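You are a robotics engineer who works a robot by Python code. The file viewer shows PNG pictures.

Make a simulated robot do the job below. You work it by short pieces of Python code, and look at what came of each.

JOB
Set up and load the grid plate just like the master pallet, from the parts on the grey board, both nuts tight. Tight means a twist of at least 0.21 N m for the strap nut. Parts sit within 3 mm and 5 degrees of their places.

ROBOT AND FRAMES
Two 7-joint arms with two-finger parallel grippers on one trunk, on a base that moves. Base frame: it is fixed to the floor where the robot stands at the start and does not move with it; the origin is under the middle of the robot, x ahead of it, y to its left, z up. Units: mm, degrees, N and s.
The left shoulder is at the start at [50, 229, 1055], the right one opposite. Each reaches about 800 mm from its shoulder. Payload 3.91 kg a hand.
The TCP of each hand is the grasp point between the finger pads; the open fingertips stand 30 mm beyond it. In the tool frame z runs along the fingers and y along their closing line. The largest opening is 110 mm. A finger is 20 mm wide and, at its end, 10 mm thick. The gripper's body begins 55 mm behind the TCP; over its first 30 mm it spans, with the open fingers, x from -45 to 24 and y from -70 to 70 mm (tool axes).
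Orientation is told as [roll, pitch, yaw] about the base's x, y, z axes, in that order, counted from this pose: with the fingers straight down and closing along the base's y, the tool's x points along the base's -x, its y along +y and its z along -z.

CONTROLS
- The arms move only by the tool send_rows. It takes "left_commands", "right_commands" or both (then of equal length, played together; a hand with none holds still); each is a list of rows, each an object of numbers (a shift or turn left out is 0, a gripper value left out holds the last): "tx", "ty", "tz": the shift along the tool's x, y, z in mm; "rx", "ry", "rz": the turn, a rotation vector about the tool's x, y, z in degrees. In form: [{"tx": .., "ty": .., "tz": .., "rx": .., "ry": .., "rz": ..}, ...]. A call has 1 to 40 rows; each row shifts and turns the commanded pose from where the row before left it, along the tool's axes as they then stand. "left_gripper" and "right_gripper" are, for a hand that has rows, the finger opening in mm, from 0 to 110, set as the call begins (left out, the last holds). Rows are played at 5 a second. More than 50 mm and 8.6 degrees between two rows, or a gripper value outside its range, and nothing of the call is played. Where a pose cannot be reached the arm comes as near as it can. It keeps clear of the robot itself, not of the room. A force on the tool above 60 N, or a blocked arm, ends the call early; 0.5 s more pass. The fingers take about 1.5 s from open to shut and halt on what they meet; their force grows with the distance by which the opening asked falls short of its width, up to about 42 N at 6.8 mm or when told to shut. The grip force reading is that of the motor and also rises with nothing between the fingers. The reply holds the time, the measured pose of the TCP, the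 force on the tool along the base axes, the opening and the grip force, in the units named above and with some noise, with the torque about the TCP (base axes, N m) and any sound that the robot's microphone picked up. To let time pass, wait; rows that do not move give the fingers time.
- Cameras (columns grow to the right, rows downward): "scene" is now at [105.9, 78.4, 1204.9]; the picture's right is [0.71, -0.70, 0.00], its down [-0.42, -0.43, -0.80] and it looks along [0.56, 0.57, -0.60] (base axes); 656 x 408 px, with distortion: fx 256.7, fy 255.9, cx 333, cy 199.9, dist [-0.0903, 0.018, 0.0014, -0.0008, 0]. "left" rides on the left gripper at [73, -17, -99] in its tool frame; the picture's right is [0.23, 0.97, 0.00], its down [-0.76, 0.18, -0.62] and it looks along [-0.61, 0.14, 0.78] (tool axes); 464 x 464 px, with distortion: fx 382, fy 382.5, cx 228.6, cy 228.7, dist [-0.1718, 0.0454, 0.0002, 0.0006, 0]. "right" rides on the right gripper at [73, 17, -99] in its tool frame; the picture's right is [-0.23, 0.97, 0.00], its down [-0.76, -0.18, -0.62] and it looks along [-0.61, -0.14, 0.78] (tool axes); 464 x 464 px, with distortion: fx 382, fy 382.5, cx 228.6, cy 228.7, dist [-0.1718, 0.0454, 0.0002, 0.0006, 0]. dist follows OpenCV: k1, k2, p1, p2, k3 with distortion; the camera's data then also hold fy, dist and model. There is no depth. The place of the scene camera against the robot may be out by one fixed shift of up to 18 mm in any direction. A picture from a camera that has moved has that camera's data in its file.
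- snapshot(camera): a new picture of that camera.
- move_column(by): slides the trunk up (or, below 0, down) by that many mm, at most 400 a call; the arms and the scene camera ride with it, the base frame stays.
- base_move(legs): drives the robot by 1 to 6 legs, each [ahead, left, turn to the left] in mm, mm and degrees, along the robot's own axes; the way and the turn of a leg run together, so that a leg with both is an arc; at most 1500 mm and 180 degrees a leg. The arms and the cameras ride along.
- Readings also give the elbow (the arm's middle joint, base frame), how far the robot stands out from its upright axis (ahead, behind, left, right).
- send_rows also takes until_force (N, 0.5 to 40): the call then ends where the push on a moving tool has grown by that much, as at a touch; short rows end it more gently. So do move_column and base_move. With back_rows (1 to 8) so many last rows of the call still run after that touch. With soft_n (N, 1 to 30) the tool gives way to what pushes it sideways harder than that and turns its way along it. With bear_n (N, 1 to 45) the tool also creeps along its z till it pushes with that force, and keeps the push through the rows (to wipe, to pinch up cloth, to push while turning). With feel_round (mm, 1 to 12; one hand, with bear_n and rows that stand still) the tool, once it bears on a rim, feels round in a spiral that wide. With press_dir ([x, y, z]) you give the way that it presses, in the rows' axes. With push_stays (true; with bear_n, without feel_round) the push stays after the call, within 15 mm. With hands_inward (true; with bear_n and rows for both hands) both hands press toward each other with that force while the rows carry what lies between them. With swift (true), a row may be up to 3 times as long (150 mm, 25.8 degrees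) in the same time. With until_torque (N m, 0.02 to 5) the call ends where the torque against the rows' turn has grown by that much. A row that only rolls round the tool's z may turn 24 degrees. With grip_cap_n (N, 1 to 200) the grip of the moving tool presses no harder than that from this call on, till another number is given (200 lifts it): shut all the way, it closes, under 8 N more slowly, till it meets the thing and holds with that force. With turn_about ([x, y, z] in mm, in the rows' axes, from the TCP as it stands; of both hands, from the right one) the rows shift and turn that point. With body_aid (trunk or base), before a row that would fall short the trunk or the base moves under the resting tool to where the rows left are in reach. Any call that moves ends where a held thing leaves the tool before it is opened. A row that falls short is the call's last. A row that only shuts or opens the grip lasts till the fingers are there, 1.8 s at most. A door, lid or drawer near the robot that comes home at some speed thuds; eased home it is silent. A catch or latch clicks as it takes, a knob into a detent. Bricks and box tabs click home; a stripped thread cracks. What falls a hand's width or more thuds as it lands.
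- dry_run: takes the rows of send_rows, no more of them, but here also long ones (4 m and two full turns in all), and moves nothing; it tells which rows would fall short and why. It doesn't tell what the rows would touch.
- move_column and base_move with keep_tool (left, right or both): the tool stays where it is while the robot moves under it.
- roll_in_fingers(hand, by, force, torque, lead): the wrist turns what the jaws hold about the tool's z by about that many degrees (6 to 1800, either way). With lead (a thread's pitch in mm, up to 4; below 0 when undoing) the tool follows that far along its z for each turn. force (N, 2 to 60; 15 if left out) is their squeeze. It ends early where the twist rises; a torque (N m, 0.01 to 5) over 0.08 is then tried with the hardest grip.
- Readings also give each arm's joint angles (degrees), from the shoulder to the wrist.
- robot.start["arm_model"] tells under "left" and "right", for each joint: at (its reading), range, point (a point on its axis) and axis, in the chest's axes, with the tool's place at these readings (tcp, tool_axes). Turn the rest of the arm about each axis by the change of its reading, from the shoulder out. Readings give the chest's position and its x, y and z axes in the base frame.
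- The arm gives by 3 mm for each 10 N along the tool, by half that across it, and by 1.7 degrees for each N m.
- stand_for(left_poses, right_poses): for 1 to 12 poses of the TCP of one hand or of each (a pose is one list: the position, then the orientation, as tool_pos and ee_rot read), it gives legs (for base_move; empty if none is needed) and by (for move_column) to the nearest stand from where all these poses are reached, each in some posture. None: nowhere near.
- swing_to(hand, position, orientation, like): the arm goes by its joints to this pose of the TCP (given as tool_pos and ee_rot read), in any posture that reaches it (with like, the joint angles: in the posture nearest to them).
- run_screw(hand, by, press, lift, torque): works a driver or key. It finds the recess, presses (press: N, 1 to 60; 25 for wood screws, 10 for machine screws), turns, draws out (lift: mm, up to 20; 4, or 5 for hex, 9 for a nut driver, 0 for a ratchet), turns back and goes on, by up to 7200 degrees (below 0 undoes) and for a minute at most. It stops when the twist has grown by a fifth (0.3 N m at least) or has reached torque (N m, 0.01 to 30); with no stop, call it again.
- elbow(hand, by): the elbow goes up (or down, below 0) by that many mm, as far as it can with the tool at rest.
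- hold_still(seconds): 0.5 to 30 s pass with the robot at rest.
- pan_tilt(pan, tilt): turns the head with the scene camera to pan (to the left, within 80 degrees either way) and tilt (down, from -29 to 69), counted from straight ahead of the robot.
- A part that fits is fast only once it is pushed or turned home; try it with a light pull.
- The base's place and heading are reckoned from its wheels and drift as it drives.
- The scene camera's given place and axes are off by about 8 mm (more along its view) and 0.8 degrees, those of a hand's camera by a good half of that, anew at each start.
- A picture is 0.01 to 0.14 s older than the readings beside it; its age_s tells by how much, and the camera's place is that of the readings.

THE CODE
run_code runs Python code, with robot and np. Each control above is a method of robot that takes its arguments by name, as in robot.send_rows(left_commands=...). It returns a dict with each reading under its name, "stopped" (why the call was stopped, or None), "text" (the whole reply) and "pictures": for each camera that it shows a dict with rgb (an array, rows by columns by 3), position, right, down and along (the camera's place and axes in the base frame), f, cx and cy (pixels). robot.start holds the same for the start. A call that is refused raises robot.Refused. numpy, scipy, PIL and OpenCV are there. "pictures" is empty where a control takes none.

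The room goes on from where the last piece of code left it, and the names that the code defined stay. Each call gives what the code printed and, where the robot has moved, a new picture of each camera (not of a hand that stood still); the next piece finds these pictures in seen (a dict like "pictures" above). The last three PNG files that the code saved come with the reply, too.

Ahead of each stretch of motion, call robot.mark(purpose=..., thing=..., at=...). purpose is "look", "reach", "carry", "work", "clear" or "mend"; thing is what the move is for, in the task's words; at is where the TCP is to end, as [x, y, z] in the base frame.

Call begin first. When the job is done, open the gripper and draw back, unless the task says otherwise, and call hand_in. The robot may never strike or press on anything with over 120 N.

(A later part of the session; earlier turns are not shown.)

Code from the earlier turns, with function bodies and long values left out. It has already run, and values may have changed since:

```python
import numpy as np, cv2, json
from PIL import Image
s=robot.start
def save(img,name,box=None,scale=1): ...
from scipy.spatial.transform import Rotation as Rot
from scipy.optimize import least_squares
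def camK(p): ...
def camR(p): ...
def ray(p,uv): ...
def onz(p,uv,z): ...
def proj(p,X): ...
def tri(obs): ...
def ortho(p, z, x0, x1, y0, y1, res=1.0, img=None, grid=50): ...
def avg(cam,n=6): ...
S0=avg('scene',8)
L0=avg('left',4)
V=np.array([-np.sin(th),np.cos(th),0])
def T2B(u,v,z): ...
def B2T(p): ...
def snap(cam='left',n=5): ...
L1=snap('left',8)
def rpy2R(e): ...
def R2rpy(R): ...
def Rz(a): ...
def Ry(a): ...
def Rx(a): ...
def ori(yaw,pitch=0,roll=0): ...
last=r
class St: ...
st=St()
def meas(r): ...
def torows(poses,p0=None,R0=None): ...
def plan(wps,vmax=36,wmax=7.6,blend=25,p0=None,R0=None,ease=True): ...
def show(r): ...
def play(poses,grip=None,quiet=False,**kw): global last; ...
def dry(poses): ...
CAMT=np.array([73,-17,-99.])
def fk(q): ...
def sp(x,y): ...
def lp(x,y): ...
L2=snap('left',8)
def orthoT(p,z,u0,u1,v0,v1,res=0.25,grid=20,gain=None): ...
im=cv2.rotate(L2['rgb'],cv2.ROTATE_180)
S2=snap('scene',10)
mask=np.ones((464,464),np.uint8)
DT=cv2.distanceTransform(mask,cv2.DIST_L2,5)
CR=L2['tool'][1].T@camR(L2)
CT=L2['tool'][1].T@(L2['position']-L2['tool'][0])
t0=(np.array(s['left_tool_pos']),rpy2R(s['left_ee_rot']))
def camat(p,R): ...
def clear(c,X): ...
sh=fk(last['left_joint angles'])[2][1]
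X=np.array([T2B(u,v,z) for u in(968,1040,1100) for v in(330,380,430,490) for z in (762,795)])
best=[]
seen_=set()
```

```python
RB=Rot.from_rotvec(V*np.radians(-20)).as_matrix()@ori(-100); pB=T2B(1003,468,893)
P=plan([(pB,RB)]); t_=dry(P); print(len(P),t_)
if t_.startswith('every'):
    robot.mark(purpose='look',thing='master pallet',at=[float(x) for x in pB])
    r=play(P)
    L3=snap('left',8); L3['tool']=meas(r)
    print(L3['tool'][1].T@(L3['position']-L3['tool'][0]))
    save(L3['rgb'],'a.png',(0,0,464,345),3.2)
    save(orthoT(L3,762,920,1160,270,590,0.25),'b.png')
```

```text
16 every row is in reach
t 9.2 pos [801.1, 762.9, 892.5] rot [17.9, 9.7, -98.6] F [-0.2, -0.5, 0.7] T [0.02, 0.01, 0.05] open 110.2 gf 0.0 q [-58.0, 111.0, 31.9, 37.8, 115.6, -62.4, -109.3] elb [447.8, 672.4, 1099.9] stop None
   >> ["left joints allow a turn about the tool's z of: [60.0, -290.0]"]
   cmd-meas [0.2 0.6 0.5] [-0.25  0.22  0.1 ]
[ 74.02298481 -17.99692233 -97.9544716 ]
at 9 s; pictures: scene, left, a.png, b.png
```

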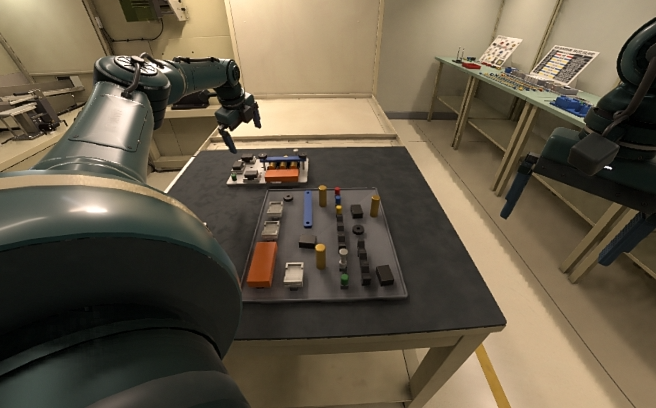

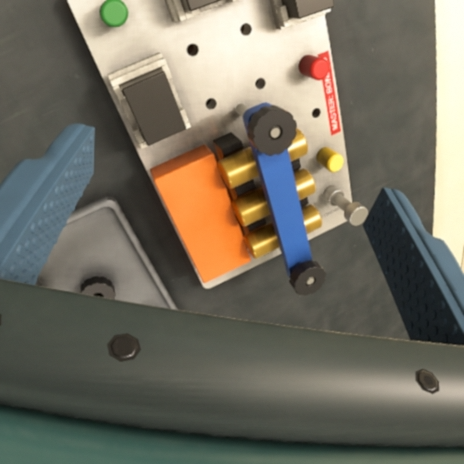

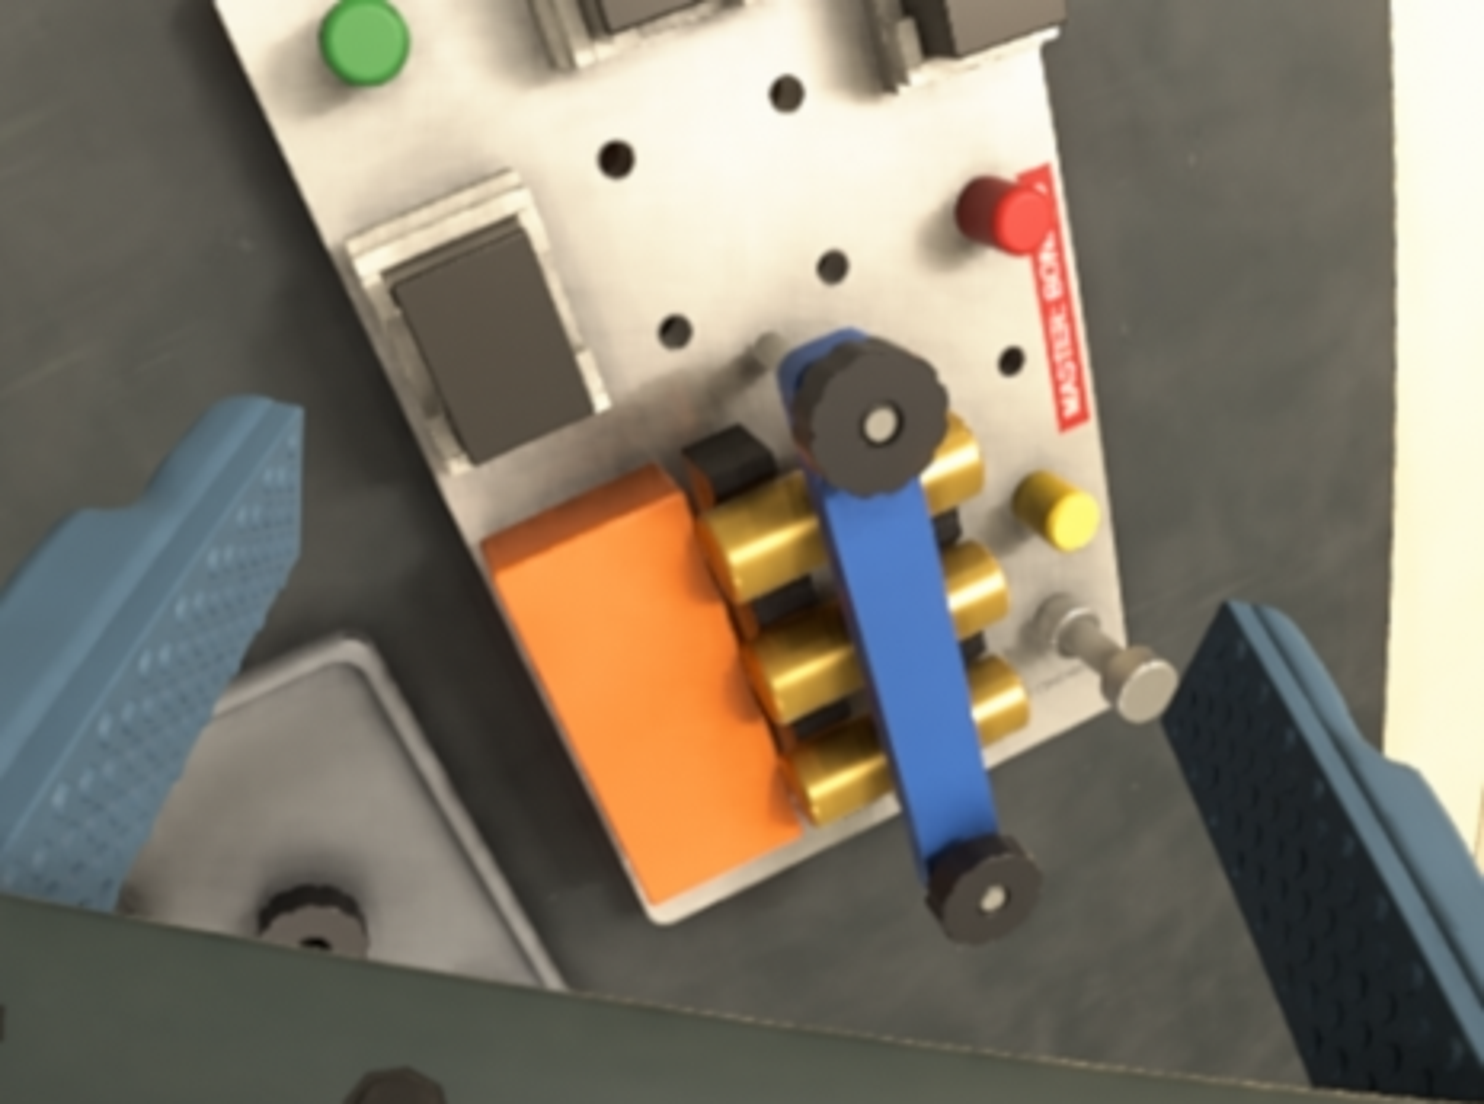

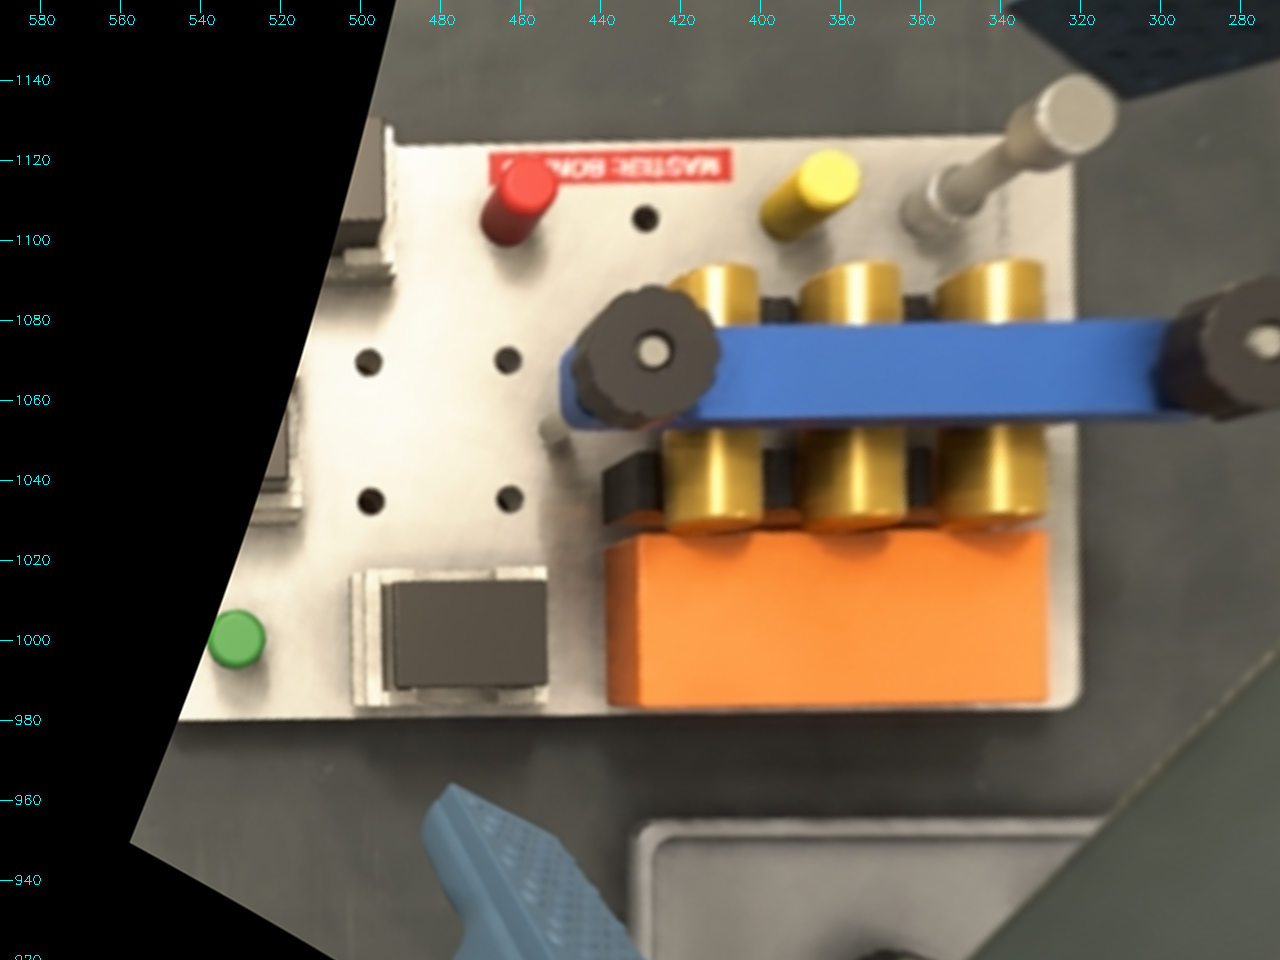

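```python
def blob(p,uv,rad=7,dark=True,ch=None):
    g=p['rgb'].astype(float); g=g.mean(2) if ch is None else g[...,ch]
    g=(g/255.)**2.2
    c=np.array(uv,float)
    for it in range(5):
        yy,xx=np.mgrid[-rad-4:rad+5,-rad-4:rad+5]; x=xx+int(round(c[0])); y=yy+int(round(c[1]))
        ok=(x>=0)&(x<g.shape[1])&(y>=0)&(y<g.shape[0])
        val=g[np.clip(y,0,g.shape[0]-1),np.clip(x,0,g.shape[1]-1)]**(1/2.2)
        rr=np.hypot(x-c[0],y-c[1]); ring=(rr>rad)&(rr<rad+2)&ok; ins=(rr<=rad)&ok
        bg=np.median(val[ring]); d=(bg-val) if dark else (val-bg)
        m=np.percentile(d[ins],95)
        w=np.clip((d/m-0.25)/0.4,0,1)*ins
        c=np.array([(w*x).sum(),(w*y).sum()])/w.sum()
    return c
VIEWS={}; OBS=[]
def addview(n,p): VIEWS[n]=p
for n,p in(('L1',L1),('L2',L2),('L3',L3)): addview(n,p)
def ob(v,name,uv,rad=None,dark=True,sig=0.3):
    c=blob(VIEWS[v],uv,rad,dark) if rad else np.array(uv,float)
    OBS[:]=[o for o in OBS if not(o[0]==v and o[1]==name)]
    OBS.append((v,name,c,sig)); return c
z32=lambda x,y:((x+.5)/3.2-.5,(y+.5)/3.2-.5)
r32=lambda x,y:(463-((x+.5)/3.2-.5),463-(120+(y+.5)/3.2-.5))
# master holes: name m_col_row (col 0 = right end, row 0 = front)
for n,a in[('m41',(616,159)),('m42',(786,93)),('m31',(675,331)),('m32',(833,267)),('m23',(1011,360))]: print(n,ob('L3',n,z32(*a),7))
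for n,a in[('m41',(525,540)),('m42',(541,432)),('m31',(656,544))]: print(n,ob('L2',n,r32(*a),6))
for v,n,a,rad in[('L3','mstudL',z32(880,425),6),('L3','mstudR',z32(992,897),5),('L2','mstudL',r32(692,370),5),('L2','mstudR',r32(1184,383),4)]: print(v,n,ob(v,n,a,rad,False,0.4))
for v,n,a in[('L3','mgreen',z32(365,42)),('L2','mgreen',r32(354,626)),('L3','mred',z32(1024,221)),('L2','mred',r32(672,303)),('L3','myel',z32(1072,521)),('L2','myel',r32(912,312)),('L3','mwhite',z32(1146,691)),('L2','mwhite',r32(1050,258)),
   ('L3','mf1',z32(657,903)),('L2','mf1',r32(1142,712)),('L3','mf2',z32(497,578)),('L2','mf2',r32(738,705)),('L3','mf3',z32(682,494)),('L2','mf3',r32(741,554)),('L3','mf4',z32(802,833)),('L2','mf4',r32(1122,562)),
   ('L3','mb1',z32(393,290)),('L2','mb1',r32(486,669)),('L3','mb2',z32(523,230)),('L2','mb2',r32(503,575)),('L3','mb3',z32(592,413)),('L2','mb3',r32(637,578)),('L3','mb4',z32(476,464)),('L2','mb4',r32(632,671))]:
    ob(v,n,a,sig=0.8)
print(ob('L1','strap2',z32(1010,782),5),ob('L2','strap2',r32(1284,976),7),ob('L1','nutL',z32(1129,678),6),ob('L2','nutL',r32(1073,1071),8))
CTn=np.array([74.1,-17.8,-99.]); CRn=t0[1].T@camR(L0)
def toolof(p):
    R=camR(p)@CRn.T; return np.array(p['position'])-R@CTn,R
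HE=np.zeros(6); PTS={}; VC={}
def cal(p,he=None,vc=None):
    he=HE if he is None else he
    t,R=toolof(p)
    if vc is not None: t=t+vc[:3]; R=Rot.from_rotvec(np.radians(vc[3:])).as_matrix()@R
    M=R@Rot.from_rotvec(np.radians(he[3:])).as_matrix()@CRn
    c=dict(p); c.update(position=t+R@(CTn+he[:3]),right=M[:,0],down=M[:,1],along=M[:,2]); return c
def toolcam(he=None):
    he=HE if he is None else he
    M=Rot.from_rotvec(np.radians(he[3:])).as_matrix()@CRn
    c=dict(L1); c.update(position=CTn+he[:3],right=M[:,0],down=M[:,1],along=M[:,2]); return c
TOBS=[]  # (tool point, uv, sigma)
def BA(extra=None,sp=0.5,sr=0.1,verbose=True):
    global HE
    vn=list(VIEWS); cnt={}
    for o in OBS: cnt[o[1]]=cnt.get(o[1],0)+1
    pn=[n for n in cnt if cnt[n]>1]
    X0=[tri([(cal(VIEWS[o[0]]),o[2]) for o in OBS if o[1]==n])[0] for n in pn]
    by={v:[o for o in OBS if o[0]==v and o[1] in pn] for v in vn}
    def f(x,det=False):
        he=x[:6]; vc=x[6:6+6*len(vn)].reshape(-1,6); X=dict(zip(pn,x[6+6*len(vn):].reshape(-1,3))); res=[he[:3]/4,he[3:]/0.5,(vc[:,:3]/sp).ravel(),(vc[:,3:]/sr).ravel()]; D=[]
        for i,v in enumerate(vn):
            if not by[v]: continue
            e=proj(cal(VIEWS[v],he,vc[i]),np.array([X[o[1]] for o in by[v]]))-np.array([o[2] for o in by[v]])
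            res.append((e/np.array([o[3] for o in by[v]])[:,None]).ravel()); D+=[(v,o[1],ee.round(1)) for o,ee in zip(by[v],e) if np.abs(ee).max()>2*o[3]]
        for Xt,uv,sg in TOBS: res.append((proj(toolcam(he),Xt)-uv)/sg)
        if extra: res.append(extra(X,he))
        return (np.concatenate(res) if not det else (D,X,vc))
    o=least_squares(f,np.r_[HE,np.zeros(6*len(vn)),np.ravel(X0)],loss='soft_l1',f_scale=2)
    HE=o.x[:6]; D,X,vc=f(o.x,True); PTS.update(X); VC.update(dict(zip(vn,vc)))
    sd=np.sqrt(np.diag(np.linalg.inv(o.jac.T@o.jac)))
    print('HE',HE.round(2),'sd',sd[:6].round(2),'cost',round(o.cost,1),'n',len(o.fun)-len(o.x)); print('outl',D)
    if verbose:
        for v in vn: print(v,VC[v].round(2))
        for n in pn: print(n,B2T(X[n]).round(1))
BA()
save(L1['rgb'],'a.png',(0,110,140,290),7); save(L3['rgb'],'b.png',(0,110,140,290),7); save(L2['rgb'],'c.png',(340,170,464,300),8)
```

```text
m41 [192.19626834  49.39541494]
m42 [245.50671406  28.88533654]
m31 [210.61177782 103.31160392]
m32 [259.86730594  83.12622023]
m23 [315.74486444 112.4778715 ]
m41 [299.33769939 174.44792579]
m42 [294.07388344 208.23151803]
m31 [258.1864225  172.98561469]
L3 mstudL [274.87313433 132.15433769]
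L3 mstudR [310.07128418 280.42133567]
L2 mstudL [246.84685342 227.21717191]
L2 mstudR [ 92.68648334 223.48929063]
[315.42463092 244.0565807 ] [61.76708105 37.79427475] [352.99512914 211.73797844] [127.79364652   8.46736956]
HE [ 0.26 -3.67 -0.12 -0.02  0.28  0.33] sd [2.34 1.29 3.93 0.21 0.28 0.27] cost 3.5 n 19
outl []
L1 [ 0.02 -0.03 -0.01 -0.   -0.   -0.01]
L2 [ 0.02 -0.01 -0.07 -0.01  0.01  0.02]
L3 [-0.03  0.05  0.07  0.01 -0.01 -0.03]
m41 [1039.9  493.8  724.1]
m42 [1080.3  494.2  724.2]
m31 [1040.5  453.3  723.4]
mstudL [1060.7  441.4  784.3]
mstudR [1062.4  303.6  783.5]
mgreen [999.  533.6 743.4]
mred [1121.4  454.   742.4]
myel [1121.6  373.9  742.4]
mwhite [1122.2  332.8  769.2]
mf1 [982.5 317.2 743.2]
mf2 [981.  425.5 745.5]
mf3 [1025.6  426.6  746.9]
mf4 [1027.1  317.5  744.1]
mb1 [985.6 492.  751.1]
mb2 [1013.1  492.5  750.5]
mb3 [1012.5  454.5  754.1]
mb4 [986.8 453.5 751.3]
strap2 [914.9 284.7 730.2]
nutL [893.1 342.3 734.2]
at 9 s; pictures: a.png, b.png, c.png
```

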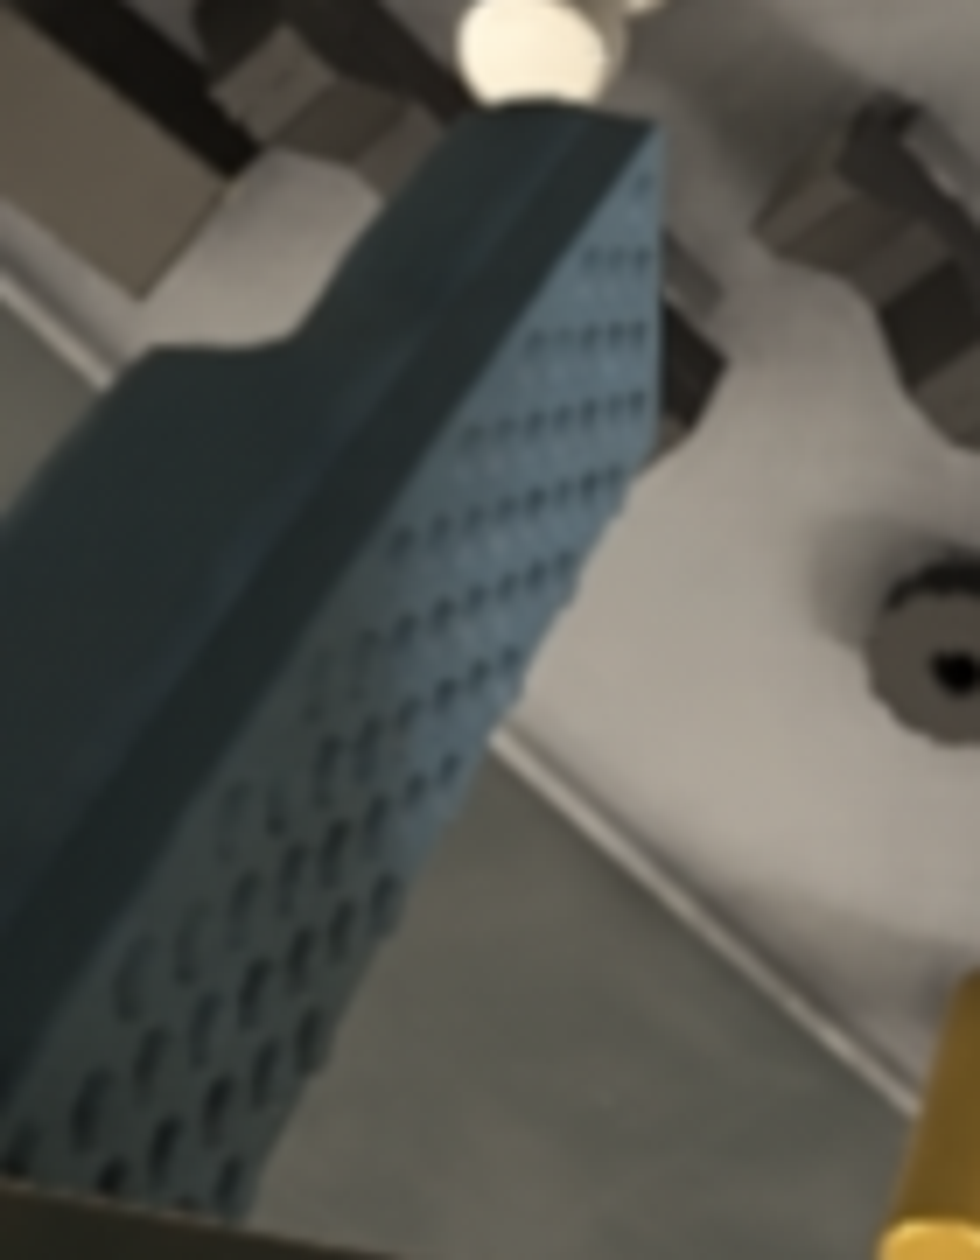

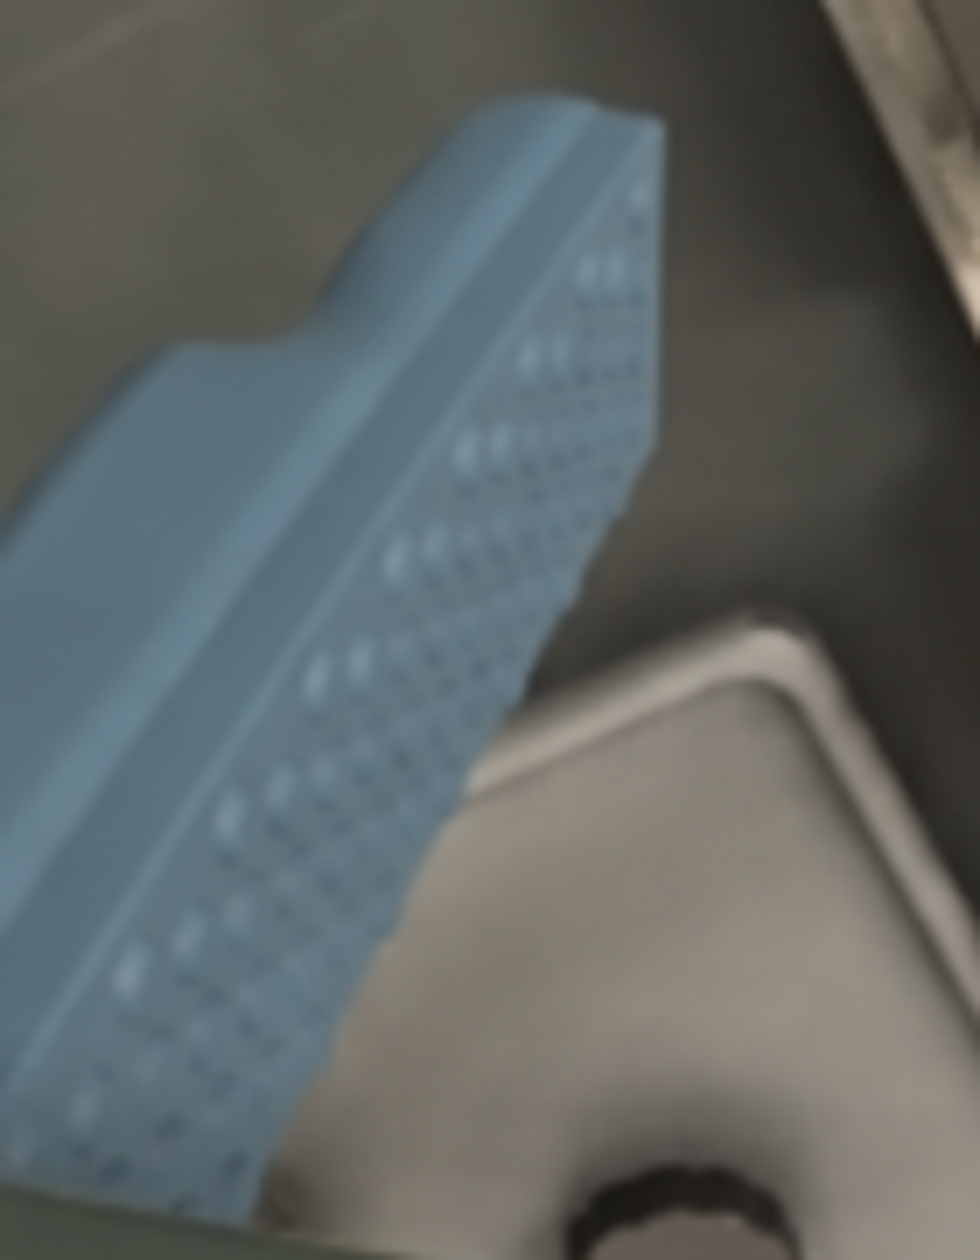

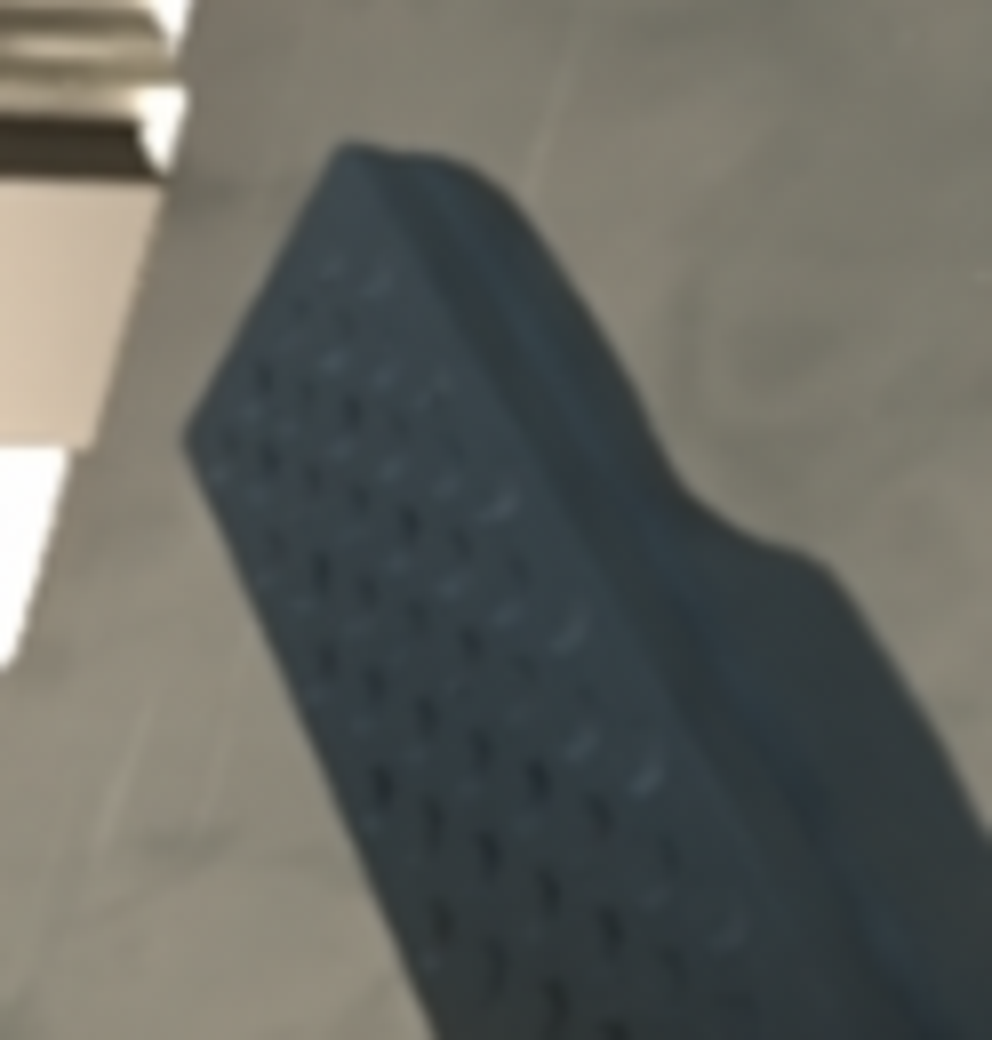

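```python
FT=[((10,-55.1,30),(94.6,126.7)),((-10,-55.1,30),(93.1,173.1)),((10,55.1,30),(382.9,187.1)),((-10,55.1,30),(362.3,224.6))]
def onplane(c,uv,n,d):
    dr=ray(c,uv)[0]; o=np.array(c['position']); n=np.array(n,float); return o+dr*(d-o@n)/(dr@n)
for X_,uv in FT: print(X_,onplane(toolcam(),uv,[0,1,0],X_[1]).round(1),onplane(toolcam(),uv,[0,0,1],30).round(1),onplane(toolcam(np.zeros(6)),uv,[0,0,1],30).round(1))
TOBS[:]=[(np.array(a,float),np.array(b),1.5) for a,b in FT]
BA()
for X_,uv in FT: print(proj(toolcam(),np.array(X_,float))-uv)
print(B2T(onz(S0,(207,188),726)),[B2T(onz(S0,x,726)).round() for x in[(203,187),(237,201),(261,155),(284,163)]])
```

```text
(10, -55.1, 30) [ 14.8 -55.1  21.7] [ 10.7 -57.4  30. ] [  9.5 -53.5  30. ]
(-10, -55.1, 30) [ -3.7 -55.1  21.3] [ -9.3 -57.5  30. ] [-10.6 -53.5  30. ]
(10, 55.1, 30) [12.  55.1 26.1] [10.  57.5 30. ] [ 9.5 61.6 30. ]
(-10, 55.1, 30) [-7.6 55.1 26.6] [-9.8 57.2 30. ] [-10.4  61.5  30. ]
HE [-2.95 -2.79  4.42  0.11  0.35  0.17] sd [0.69 0.71 0.78 0.19 0.23 0.2 ] cost 6.5 n 27
outl []
L1 [-0.01  0.02 -0.    0.    0.    0.  ]
L2 [ 0.21 -0.22 -0.25 -0.02  0.01 -0.01]
L3 [-0.19  0.19  0.25 -0.   -0.01 -0.  ]
m41 [1039.3  492.2  725. ]
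m42 [1078.9  492.7  724.9]
m31 [1040.1  452.5  724.2]
mstudL [1059.9  440.9  784. ]
mstudR [1062.3  305.4  782.7]
mgreen [999.1 531.  744.1]
mred [1119.5  453.4  742.7]
myel [1120.   374.7  742.4]
mwhite [1120.9  334.3  768.7]
mf1 [983.7 318.5 743.2]
mf2 [981.8 425.  745.9]
mf3 [1025.5  426.2  747.3]
mf4 [1027.6  318.9  744. ]
mb1 [986.1 490.2 751.6]
mb2 [1013.1  490.8  751. ]
mb3 [1012.6  453.6  754.4]
mb4 [987.4 452.5 751.7]
strap2 [918.6 283.3 723.4]
nutL [896.5 341.2 727.4]
[ 0.73271446 -0.50268051]
[0.77081477 1.13361125]
[-0.01416035 -1.0784732 ]
[-0.46840922  0.85512761]
[557.24178361 738.59710984 726.        ] [array([555., 756., 726.]), array([550., 593., 726.]), array([829., 730., 726.]), array([816., 605., 726.])]
at 9 s; pictures: none, as the robot has not moved
```

```python
def camat(p,R):
    c=toolcam(); M=R@camR(c); c.update(position=p+R@c['position'],right=M[:,0],down=M[:,1],along=M[:,2]); return c
X=np.array([T2B(u,v,726) for u in range(590,800,40) for v in(615,655,695,735)]+[T2B(562,675,785),T2B(698,675,785)])
best=[]
for yaw in (-85,-70):
    R=ori(yaw)
    for v in range(600,780,10):
      for z in range(860,1000,10):
        for u in range(620,760,10):
            p=T2B(u,v,z); c=camat(p,R); d=clear(c,X)
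            if (d>6).all(): best.append((np.linalg.norm(c['position']-T2B(690,675,726)).round(),yaw,u,v,z,d.min()))
best.sort(key=lambda b:b[0]); print(best[:8])
_,yaw,u,v,z,_=best[0]
pC=T2B(u,v,z+10); RC=ori(yaw)
P=plan([(T2B(900,560,930),Rot.from_rotvec(V*np.radians(-10)).as_matrix()@ori(-95)),(pC,RC)],blend=80); t_=dry(P); print(len(P),t_)
if t_.startswith('every'):
    robot.mark(purpose='look',thing='grid plate',at=[float(x) for x in pC])
    r=play(P)
    L4=snap('left',8); L4['tool']=meas(r)
    print(L4['tool'][1].T@(L4['position']-L4['tool'][0]))
    save(L4['rgb'],'a.png',(0,0,464,345),3.2)
    save(orthoT(cal(L4),725,520,860,560,800,0.3),'b.png')
```

```text
[(np.float64(264.0), -85, 680, 690, 880, np.float32(7.1937995)), (np.float64(273.0), -70, 670, 710, 880, np.float32(6.5906997)), (np.float64(283.0), -70, 670, 710, 890, np.float32(10.0)), (np.float64(286.0), -85, 690, 700, 900, np.float32(6.3968997)), (np.float64(286.0), -70, 670, 720, 890, np.float32(6.3968997)), (np.float64(291.0), -85, 640, 700, 900, np.float32(9.0)), (np.float64(292.0), -70, 670, 710, 900, np.float32(8.0)), (np.float64(295.0), -85, 640, 710, 900, np.float32(6.3968997))]
13 every row is in reach
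t 12.2 pos [423.5, 867.8, 889.9] rot [0.1, 0.2, -85.0] F [-0.4, -0.9, 0.5] T [0.03, -0.01, 0.02] open 110.2 gf 0.2 q [-61.6, 44.9, 94.1, 94.5, 70.2, -114.9, -102.0] elb [168.9, 768.6, 960.5] stop None
   >> ["left joints allow a turn about the tool's z of: [70.0, -270.0]"]
   cmd-meas [0.9 3.1 0.1] [-0.21  0.08  0.  ]
[ 72.10479121 -19.14571899 -99.58248103]
at 12 s; pictures: scene, left, a.png, b.png
```

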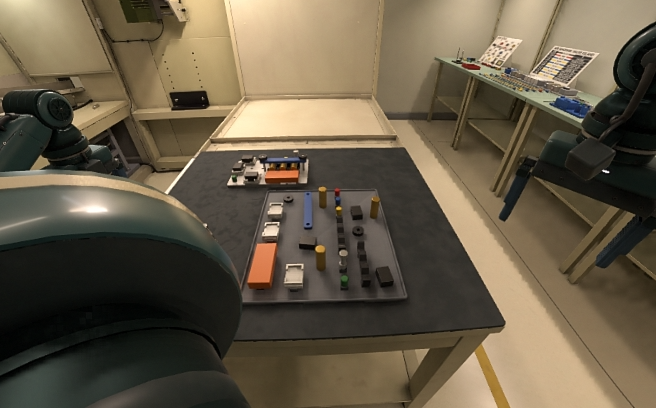

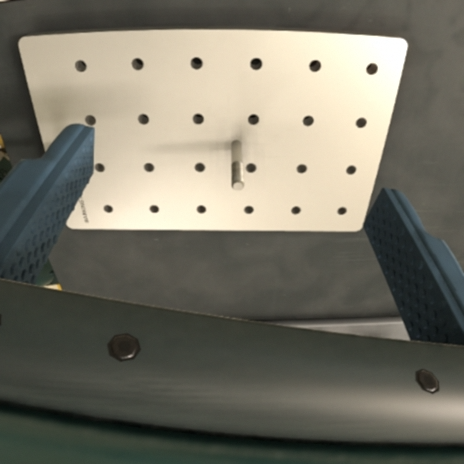

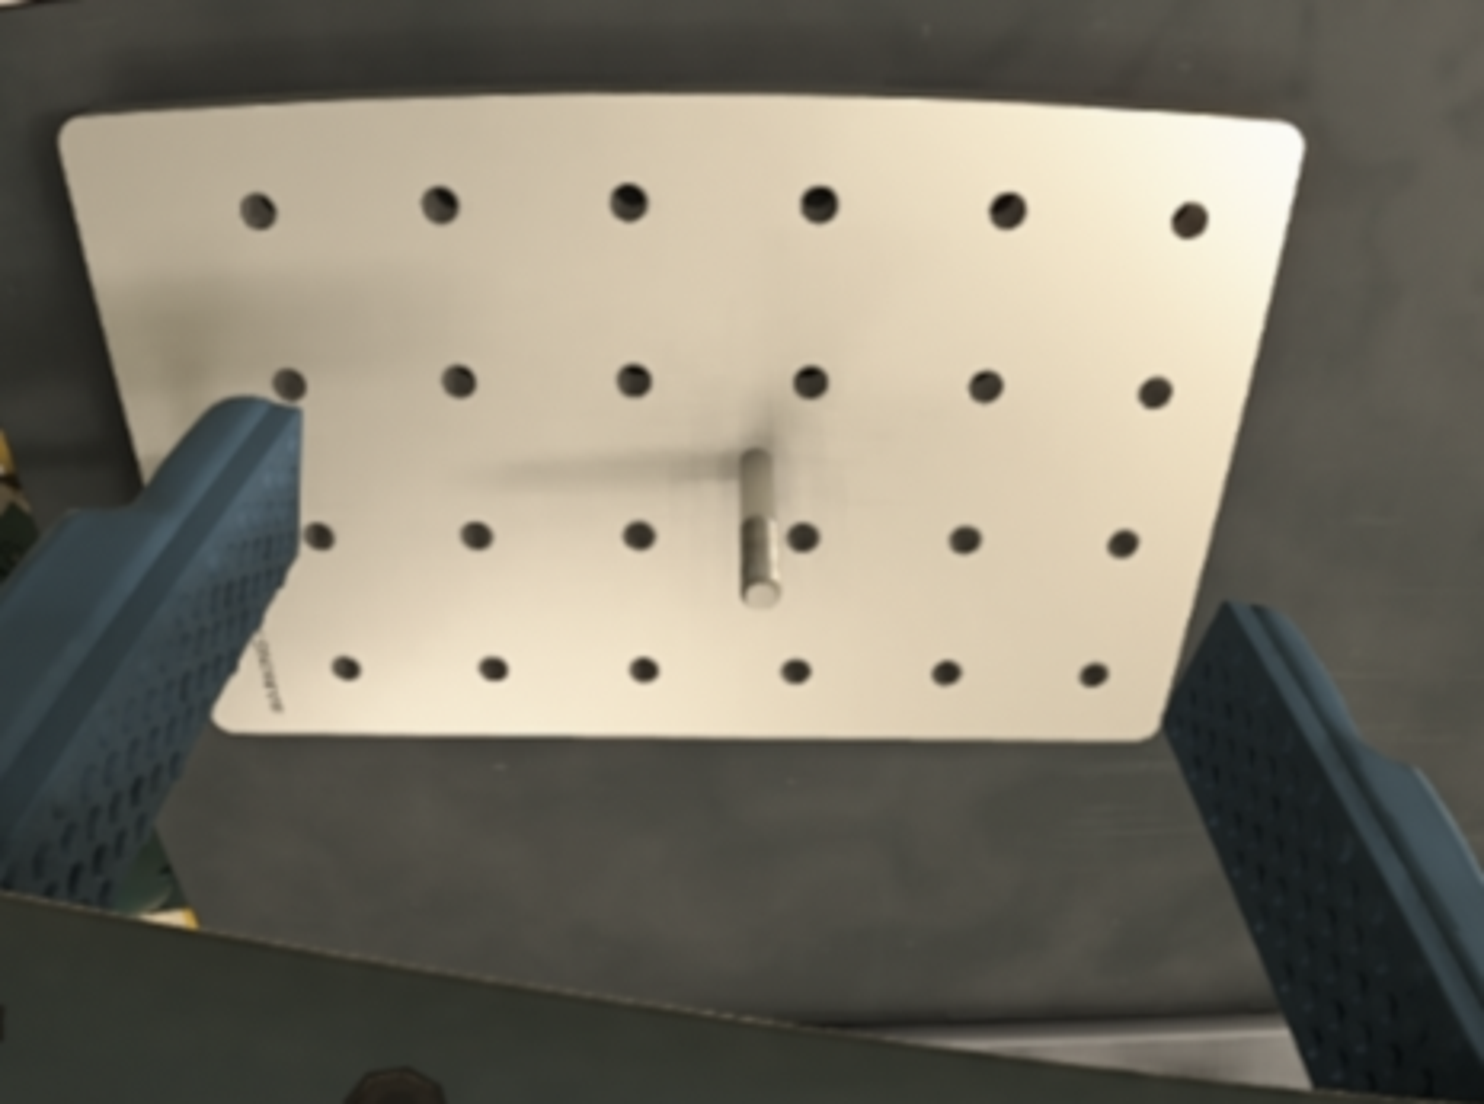

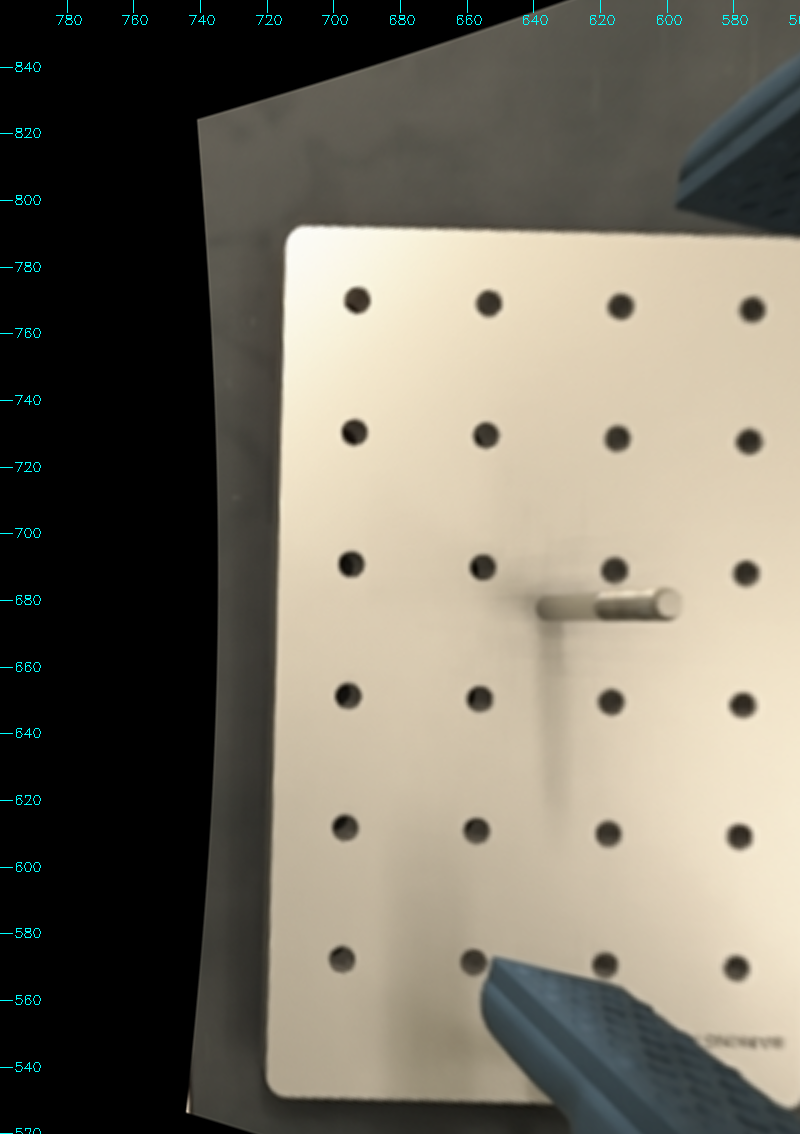

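```python
print('snapshot tool - cmd',(toolof(L4)[0]-st.p).round(2), Rot.from_matrix(toolof(L4)[1]@st.R.T).as_rotvec(degrees=True).round(2))
addview('L4',L4)
PL=np.array([*T2B(571,698,722)[:2],722,18.6-1.3,40.0])  # hole (0,0) x,y,z, heading, pitch
def hole(c,r_,pl=None,dz=0):
    pl=PL if pl is None else pl; a=np.radians(pl[3])
    return np.array([pl[0],pl[1],pl[2]+dz])+pl[4]*(c*np.array([np.cos(a),np.sin(a),0])+r_*np.array([np.sin(a),-np.cos(a),0]))
HOBS={}
def findholes(v,which=None,minc=8,draw=None):
    p=VIEWS[v]; c=cal(p); out=[]
    for i in range(6):
        for j in range(4):
            if which is not None and (i,j) not in which: continue
            X=hole(i,j); uv=proj(c,X); dist=(X-c['position'])@c['along']; rad=int(np.ceil(382*4/dist))+2
            if not(rad+2<uv[0]<461-rad and rad+2<uv[1]<461-rad): continue
            b=blob(p,uv,rad+2); b=blob(p,b,rad)
            if np.all(np.isfinite(b)) and np.linalg.norm(b-uv)<minc: out.append((i,j,b))
    HOBS[v]=out; return out
o=findholes('L4',[(i,j) for i in range(6) for j in range(4) if (i,j) not in[(0,1),(0,2),(3,2)]]); print(len(o))
FP=np.array([55.1,30.,10.])
FTO=[(1,-1,(94.6,126.7)),(-1,-1,(93.1,173.1)),(1,1,(382.9,187.1)),(-1,1,(362.3,224.6))]
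def BA(sp=0.4,sr=0.08,verbose=True,fs=(2,2,0.5),extra=None):
    global HE,PL,FP
    vn=list(VIEWS); cnt={}
    for o in OBS: cnt[o[1]]=cnt.get(o[1],0)+1
    pn=[n for n in cnt if cnt[n]>1]
    X0=[tri([(cal(VIEWS[o[0]]),o[2]) for o in OBS if o[1]==n])[0] for n in pn]
    by={v:[o for o in OBS if o[0]==v and o[1] in pn] for v in vn}
    k=14
    def f(x,det=False):
        he=x[:6]; pl=x[6:11]; fp=x[11:14]; vc=x[k:k+6*len(vn)].reshape(-1,6); X=dict(zip(pn,x[k+6*len(vn):].reshape(-1,3)))
        res=[he[:3]/4,he[3:]/0.5,(vc[:,:3]/sp).ravel(),(vc[:,3:]/sr).ravel(),[(pl[4]-40)/0.03],(fp-[55.1,30,10])/np.array(fs)]; D=[]
        for i,v in enumerate(vn):
            c=cal(VIEWS[v],he,vc[i])
            if by[v]:
                e=proj(c,np.array([X[o[1]] for o in by[v]]))-np.array([o[2] for o in by[v]])
                res.append((e/np.array([o[3] for o in by[v]])[:,None]).ravel()); D+=[(v,o[1],ee.round(1)) for o,ee in zip(by[v],e) if np.abs(ee).max()>2*o[3]]
            if HOBS.get(v):
                e=proj(c,np.array([hole(a,b,pl) for a,b,_ in HOBS[v]]))-np.array([h[2] for h in HOBS[v]])
                res.append(e.ravel()/0.25); D+=[(v,h[:2],ee.round(1)) for h,ee in zip(HOBS[v],e) if np.abs(ee).max()>0.6]
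        tc=toolcam(he)
        for sx,sy,uv in FTO: res.append((proj(tc,np.array([sx*fp[2],sy*fp[0],fp[1]]))-uv)/0.7)
        res.append([(X[n][2]-pl[2])/0.7 for n in('m41','m42','m31')])
        res.append([(np.linalg.norm(X['m41']-X[n])-40)/0.1 for n in('m42','m31')])
        if extra: res.append(extra(X,he,pl))
        return (np.concatenate(res) if not det else (D,X,vc))
    o=least_squares(f,np.r_[HE,PL,FP,np.ravel([VC.get(v,np.zeros(6)) for v in vn]),np.ravel(X0)],loss='soft_l1',f_scale=2,x_scale='jac')
    HE=o.x[:6]; PL=o.x[6:11]; FP=o.x[11:14]; D,X,vc=f(o.x,True); PTS.update(X); VC.update(dict(zip(vn,vc)))
    sd=np.sqrt(np.diag(np.linalg.inv(o.jac.T@o.jac)))
    print('HE',HE.round(2),'sd',sd[:6].round(2),'cost',round(o.cost,1),'n',len(o.fun)-len(o.x)); print('PL',PL.round(2),B2T(PL[:3]).round(1),sd[6:11].round(2),'FP',FP.round(2),sd[11:14].round(2)); print('outl',D)
    for v in vn: print(v,VC[v].round(2))
    if verbose:
        for n in pn: print(n,B2T(X[n]).round(1))
BA()
```

```text
snapshot tool - cmd [-1.71 -5.13  0.54] [ 0.2  -0.21  0.11]
21
HE [-0.95 -3.18  1.2   0.12  0.26  0.17] sd [0.85 0.48 1.99 0.1  0.11 0.11] cost 5.5 n 70
PL [318.37 844.12 725.23  17.26  40.  ] [571.  698.5 725.2] [0.53 0.82 2.05 0.14 0.03] FP [56.73 29.92  9.88] [0.58 1.51 0.18]
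outl []
L1 [ 0.05 -0.08  0.03 -0.01 -0.01 -0.01]
L2 [-0.02  0.01 -0.19  0.    0.03  0.01]
L3 [-0.02  0.06  0.16 -0.   -0.02 -0.01]
L4 [-0.   -0.    0.   -0.01  0.02  0.  ]
m41 [1039.2  493.1  725.3]
m42 [1079.2  493.7  725.3]
m31 [1039.9  453.1  725. ]
mstudL [1060.   441.4  785.1]
mstudR [1062.3  304.7  784.1]
mgreen [998.6 532.4 744.6]
mred [1120.1  453.9  743.5]
myel [1120.6  374.5  743.4]
mwhite [1121.4  333.8  769.9]
mf1 [982.9 317.9 744.3]
mf2 [981.1 425.3 746.7]
mf3 [1025.3  426.6  748. ]
mf4 [1027.2  318.4  745.1]
mb1 [985.5 491.2 752.2]
mb2 [1012.7  491.8  751.7]
mb3 [1012.3  454.2  755.2]
mb4 [986.8 453.1 752.4]
strap2 [916.6 283.9 727.7]
nutL [894.7 341.7 731.6]
at 12 s; pictures: none, as the robot has not moved
```

```python
print(last['text'])
print(L4['position'], seen['left']['position'])
q=robot.snapshot(camera='left'); print(q['pictures']['left']['position'], q['pictures']['left']['age_s'])
print(st.p, st.p+st.R@np.array([73,-17,-99.]), fk(last['left_joint angles'])[0])
```

```text
clock: 12.2
left_tool_pos: [423.5, 867.8, 889.9]
left_ee_rot: [0.1, 0.2, -85.0]
left_force: [-0.4, -0.9, 0.5]
left_wrist_torque: [0.03, -0.01, 0.02]
left_opening: 110.2
left_finger_force: 0.2
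left_joint angles: [-61.6, 44.9, 94.1, 94.5, 70.2, -114.9, -102.0]
left_elbow: [168.9, 768.6, 960.5]
right_tool_pos: [492.4, 91.4, 985.7]
right_ee_rot: [-0.1, 0.0, -28.7]
right_force: [-0.1, 0.3, 0.3]
right_wrist_torque: [-0.03, -0.03, 0.0]
right_opening: 109.9
right_finger_force: 0.1
right_joint angles: [94.0, 4.4, -72.6, 73.1, -91.4, 108.0, -110.9]
right_elbow: [263.2, -80.8, 1079.2]
left joints allow a turn about the tool's z of: [70.0, -270.0]
trunk travel left (down, up): [-275.0, 228.0]
robot x, y, heading: [60.7, 296.3, -29.1]
stands out: [525.0, 295.0, 748.0, 301.0]
chest position: [57.8, 299.6, 1057.4]
chest axes: [[0.8764, -0.4816, 0.0001], [0.4816, 0.8764, 0.0001], [-0.0001, -0.0001, 1.0]]
head pan, tilt: [45.6, 37.0]
[398.  937.6 989.7] [398.  937.6 989.7]
[398.  937.6 989.7] 0.039
[424.40059539 870.85253323 890.        ] [401.1029163  942.09309856 989.        ] [422.51833285 866.4608856  891.7567291 ]
at 12 s; pictures: none, as the robot has not moved
```

```python
old=CTn.copy(); CTn=np.array([73.,-17.3,-98.8]); HE[:3]+=0
BA(verbose=False,sp=0.6)
def C(v): return cal(VIEWS[v],HE,VC.get(v))
ea=PTS['mstudL']-PTS['mstudR']; ea[2]=0; print(np.linalg.norm(ea)); ea/=np.linalg.norm(ea); eb=np.array([ea[1],-ea[0],0])
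MO=(PTS['m41']-160*ea-40*eb+PTS['m42']-160*ea-80*eb+PTS['m31']-120*ea-40*eb)/3
def M2W(a,b,h): return MO+a*ea+b*eb+np.array([0,0,h])
def W2M(X): X=np.array(X)-MO; return np.array([X@ea,X@eb,X[2]])
def P2W(a,b,h): return hole(a/40,b/40,dz=h)
def W2P(X):
    a=np.radians(PL[3]); X=np.array(X)-PL[:3]; return np.array([X@[np.cos(a),np.sin(a),0],X@[np.sin(a),-np.cos(a),0],X[2]])
for n in PTS:
    if n[0]=='m': print(n,W2M(PTS[n]).round(1))
def zoom(p,box,sc,name,lines=(),pts=(),gam=1.0,ticks=10):
    x0,y0,x1,y1=box
    im=np.array(Image.fromarray(p['rgb']).crop(box).resize((int((x1-x0)*sc),int((y1-y0)*sc)),Image.BICUBIC))
    if gam!=1: im=(255*(im/255.)**gam).astype(np.uint8)
    tr=lambda uv:(np.array(uv)-[x0,y0]+.5)*sc-.5
    for L in lines:
        L=np.array(L,float); Q=np.concatenate([np.linspace(L[i],L[i+1],6) for i in range(len(L)-1)])
        cv2.polylines(im,[np.round(tr(proj(p,Q))*16).astype(np.int32)],False,(0,255,0),1,cv2.LINE_AA,4)
    for X_ in pts:
        c=tr(proj(p,np.array(X_,float))); cv2.drawMarker(im,(int(round(c[0])),int(round(c[1]))),(255,0,255),cv2.MARKER_CROSS,11,1)
    if ticks:
        for x in range(-(-x0//ticks)*ticks,x1,ticks):
            c=int(tr((x,0))[0]); cv2.line(im,(c,0),(c,8),(0,255,255),1); cv2.putText(im,str(x),(c-12,20),0,.4,(0,255,255),1)
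        for y in range(-(-y0//ticks)*ticks,y1,ticks):
            c=int(tr((0,y))[1]); cv2.line(im,(0,c),(8,c),(0,255,255),1); cv2.putText(im,str(y),(10,c+4),0,.4,(0,255,255),1)
    if name: Image.fromarray(im).save(name)
    return im
zoom(C('L3'),(195,115,335,275),8,'a.png',gam=0.6)
zoom(C('L2'),(100,155,260,245),9,'b.png',gam=0.55)
zoom(C('L1'),(95,110,215,230),10,'c.png',gam=0.6)
```

```text
HE [-0.94 -3.4   2.34  0.12  0.24  0.15] sd [0.93 0.49 2.18 0.1  0.11 0.12] cost 5.4 n 70
PL [318.21 844.02 724.1   17.28  40.  ] [570.8 698.4 724.1] [0.71 1.01 2.24 0.15 0.03] FP [55.87 29.29  9.75] [0.66 1.63 0.18]
outl []
L1 [ 0.08 -0.13  0.04 -0.01 -0.01 -0.01]
L2 [ 0.01  0.1  -0.28  0.01  0.02  0.01]
L3 [-0.1   0.03  0.27 -0.   -0.01 -0.02]
L4 [-0.   -0.   -0.03  0.    0.02  0.  ]
136.67540009259372
m41 [1.6e+02 4.0e+01 1.0e-01]
m42 [1.6e+02 8.0e+01 1.0e-01]
m31 [120.   40.   -0.2]
mstudL [108.   60.   59.8]
mstudR [-28.7  60.   59. ]
mgreen [200.1   0.   19.2]
mred [119.6 120.2  18.3]
myel [ 40.2 119.4  18.2]
mwhite [ -0.6 119.5  44.8]
mf1 [-14.2 -19.2  19.3]
mf2 [ 93.2 -19.3  21.5]
mf3 [93.7 24.9 22.8]
mf4 [-14.5  25.1  20.1]
mb1 [159.  -13.8  26.9]
mb2 [159.2  13.5  26.4]
mb3 [121.6  12.4  29.9]
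mb4 [120.9 -13.1  27.1]
at 12 s; pictures: a.png, b.png, c.png
```

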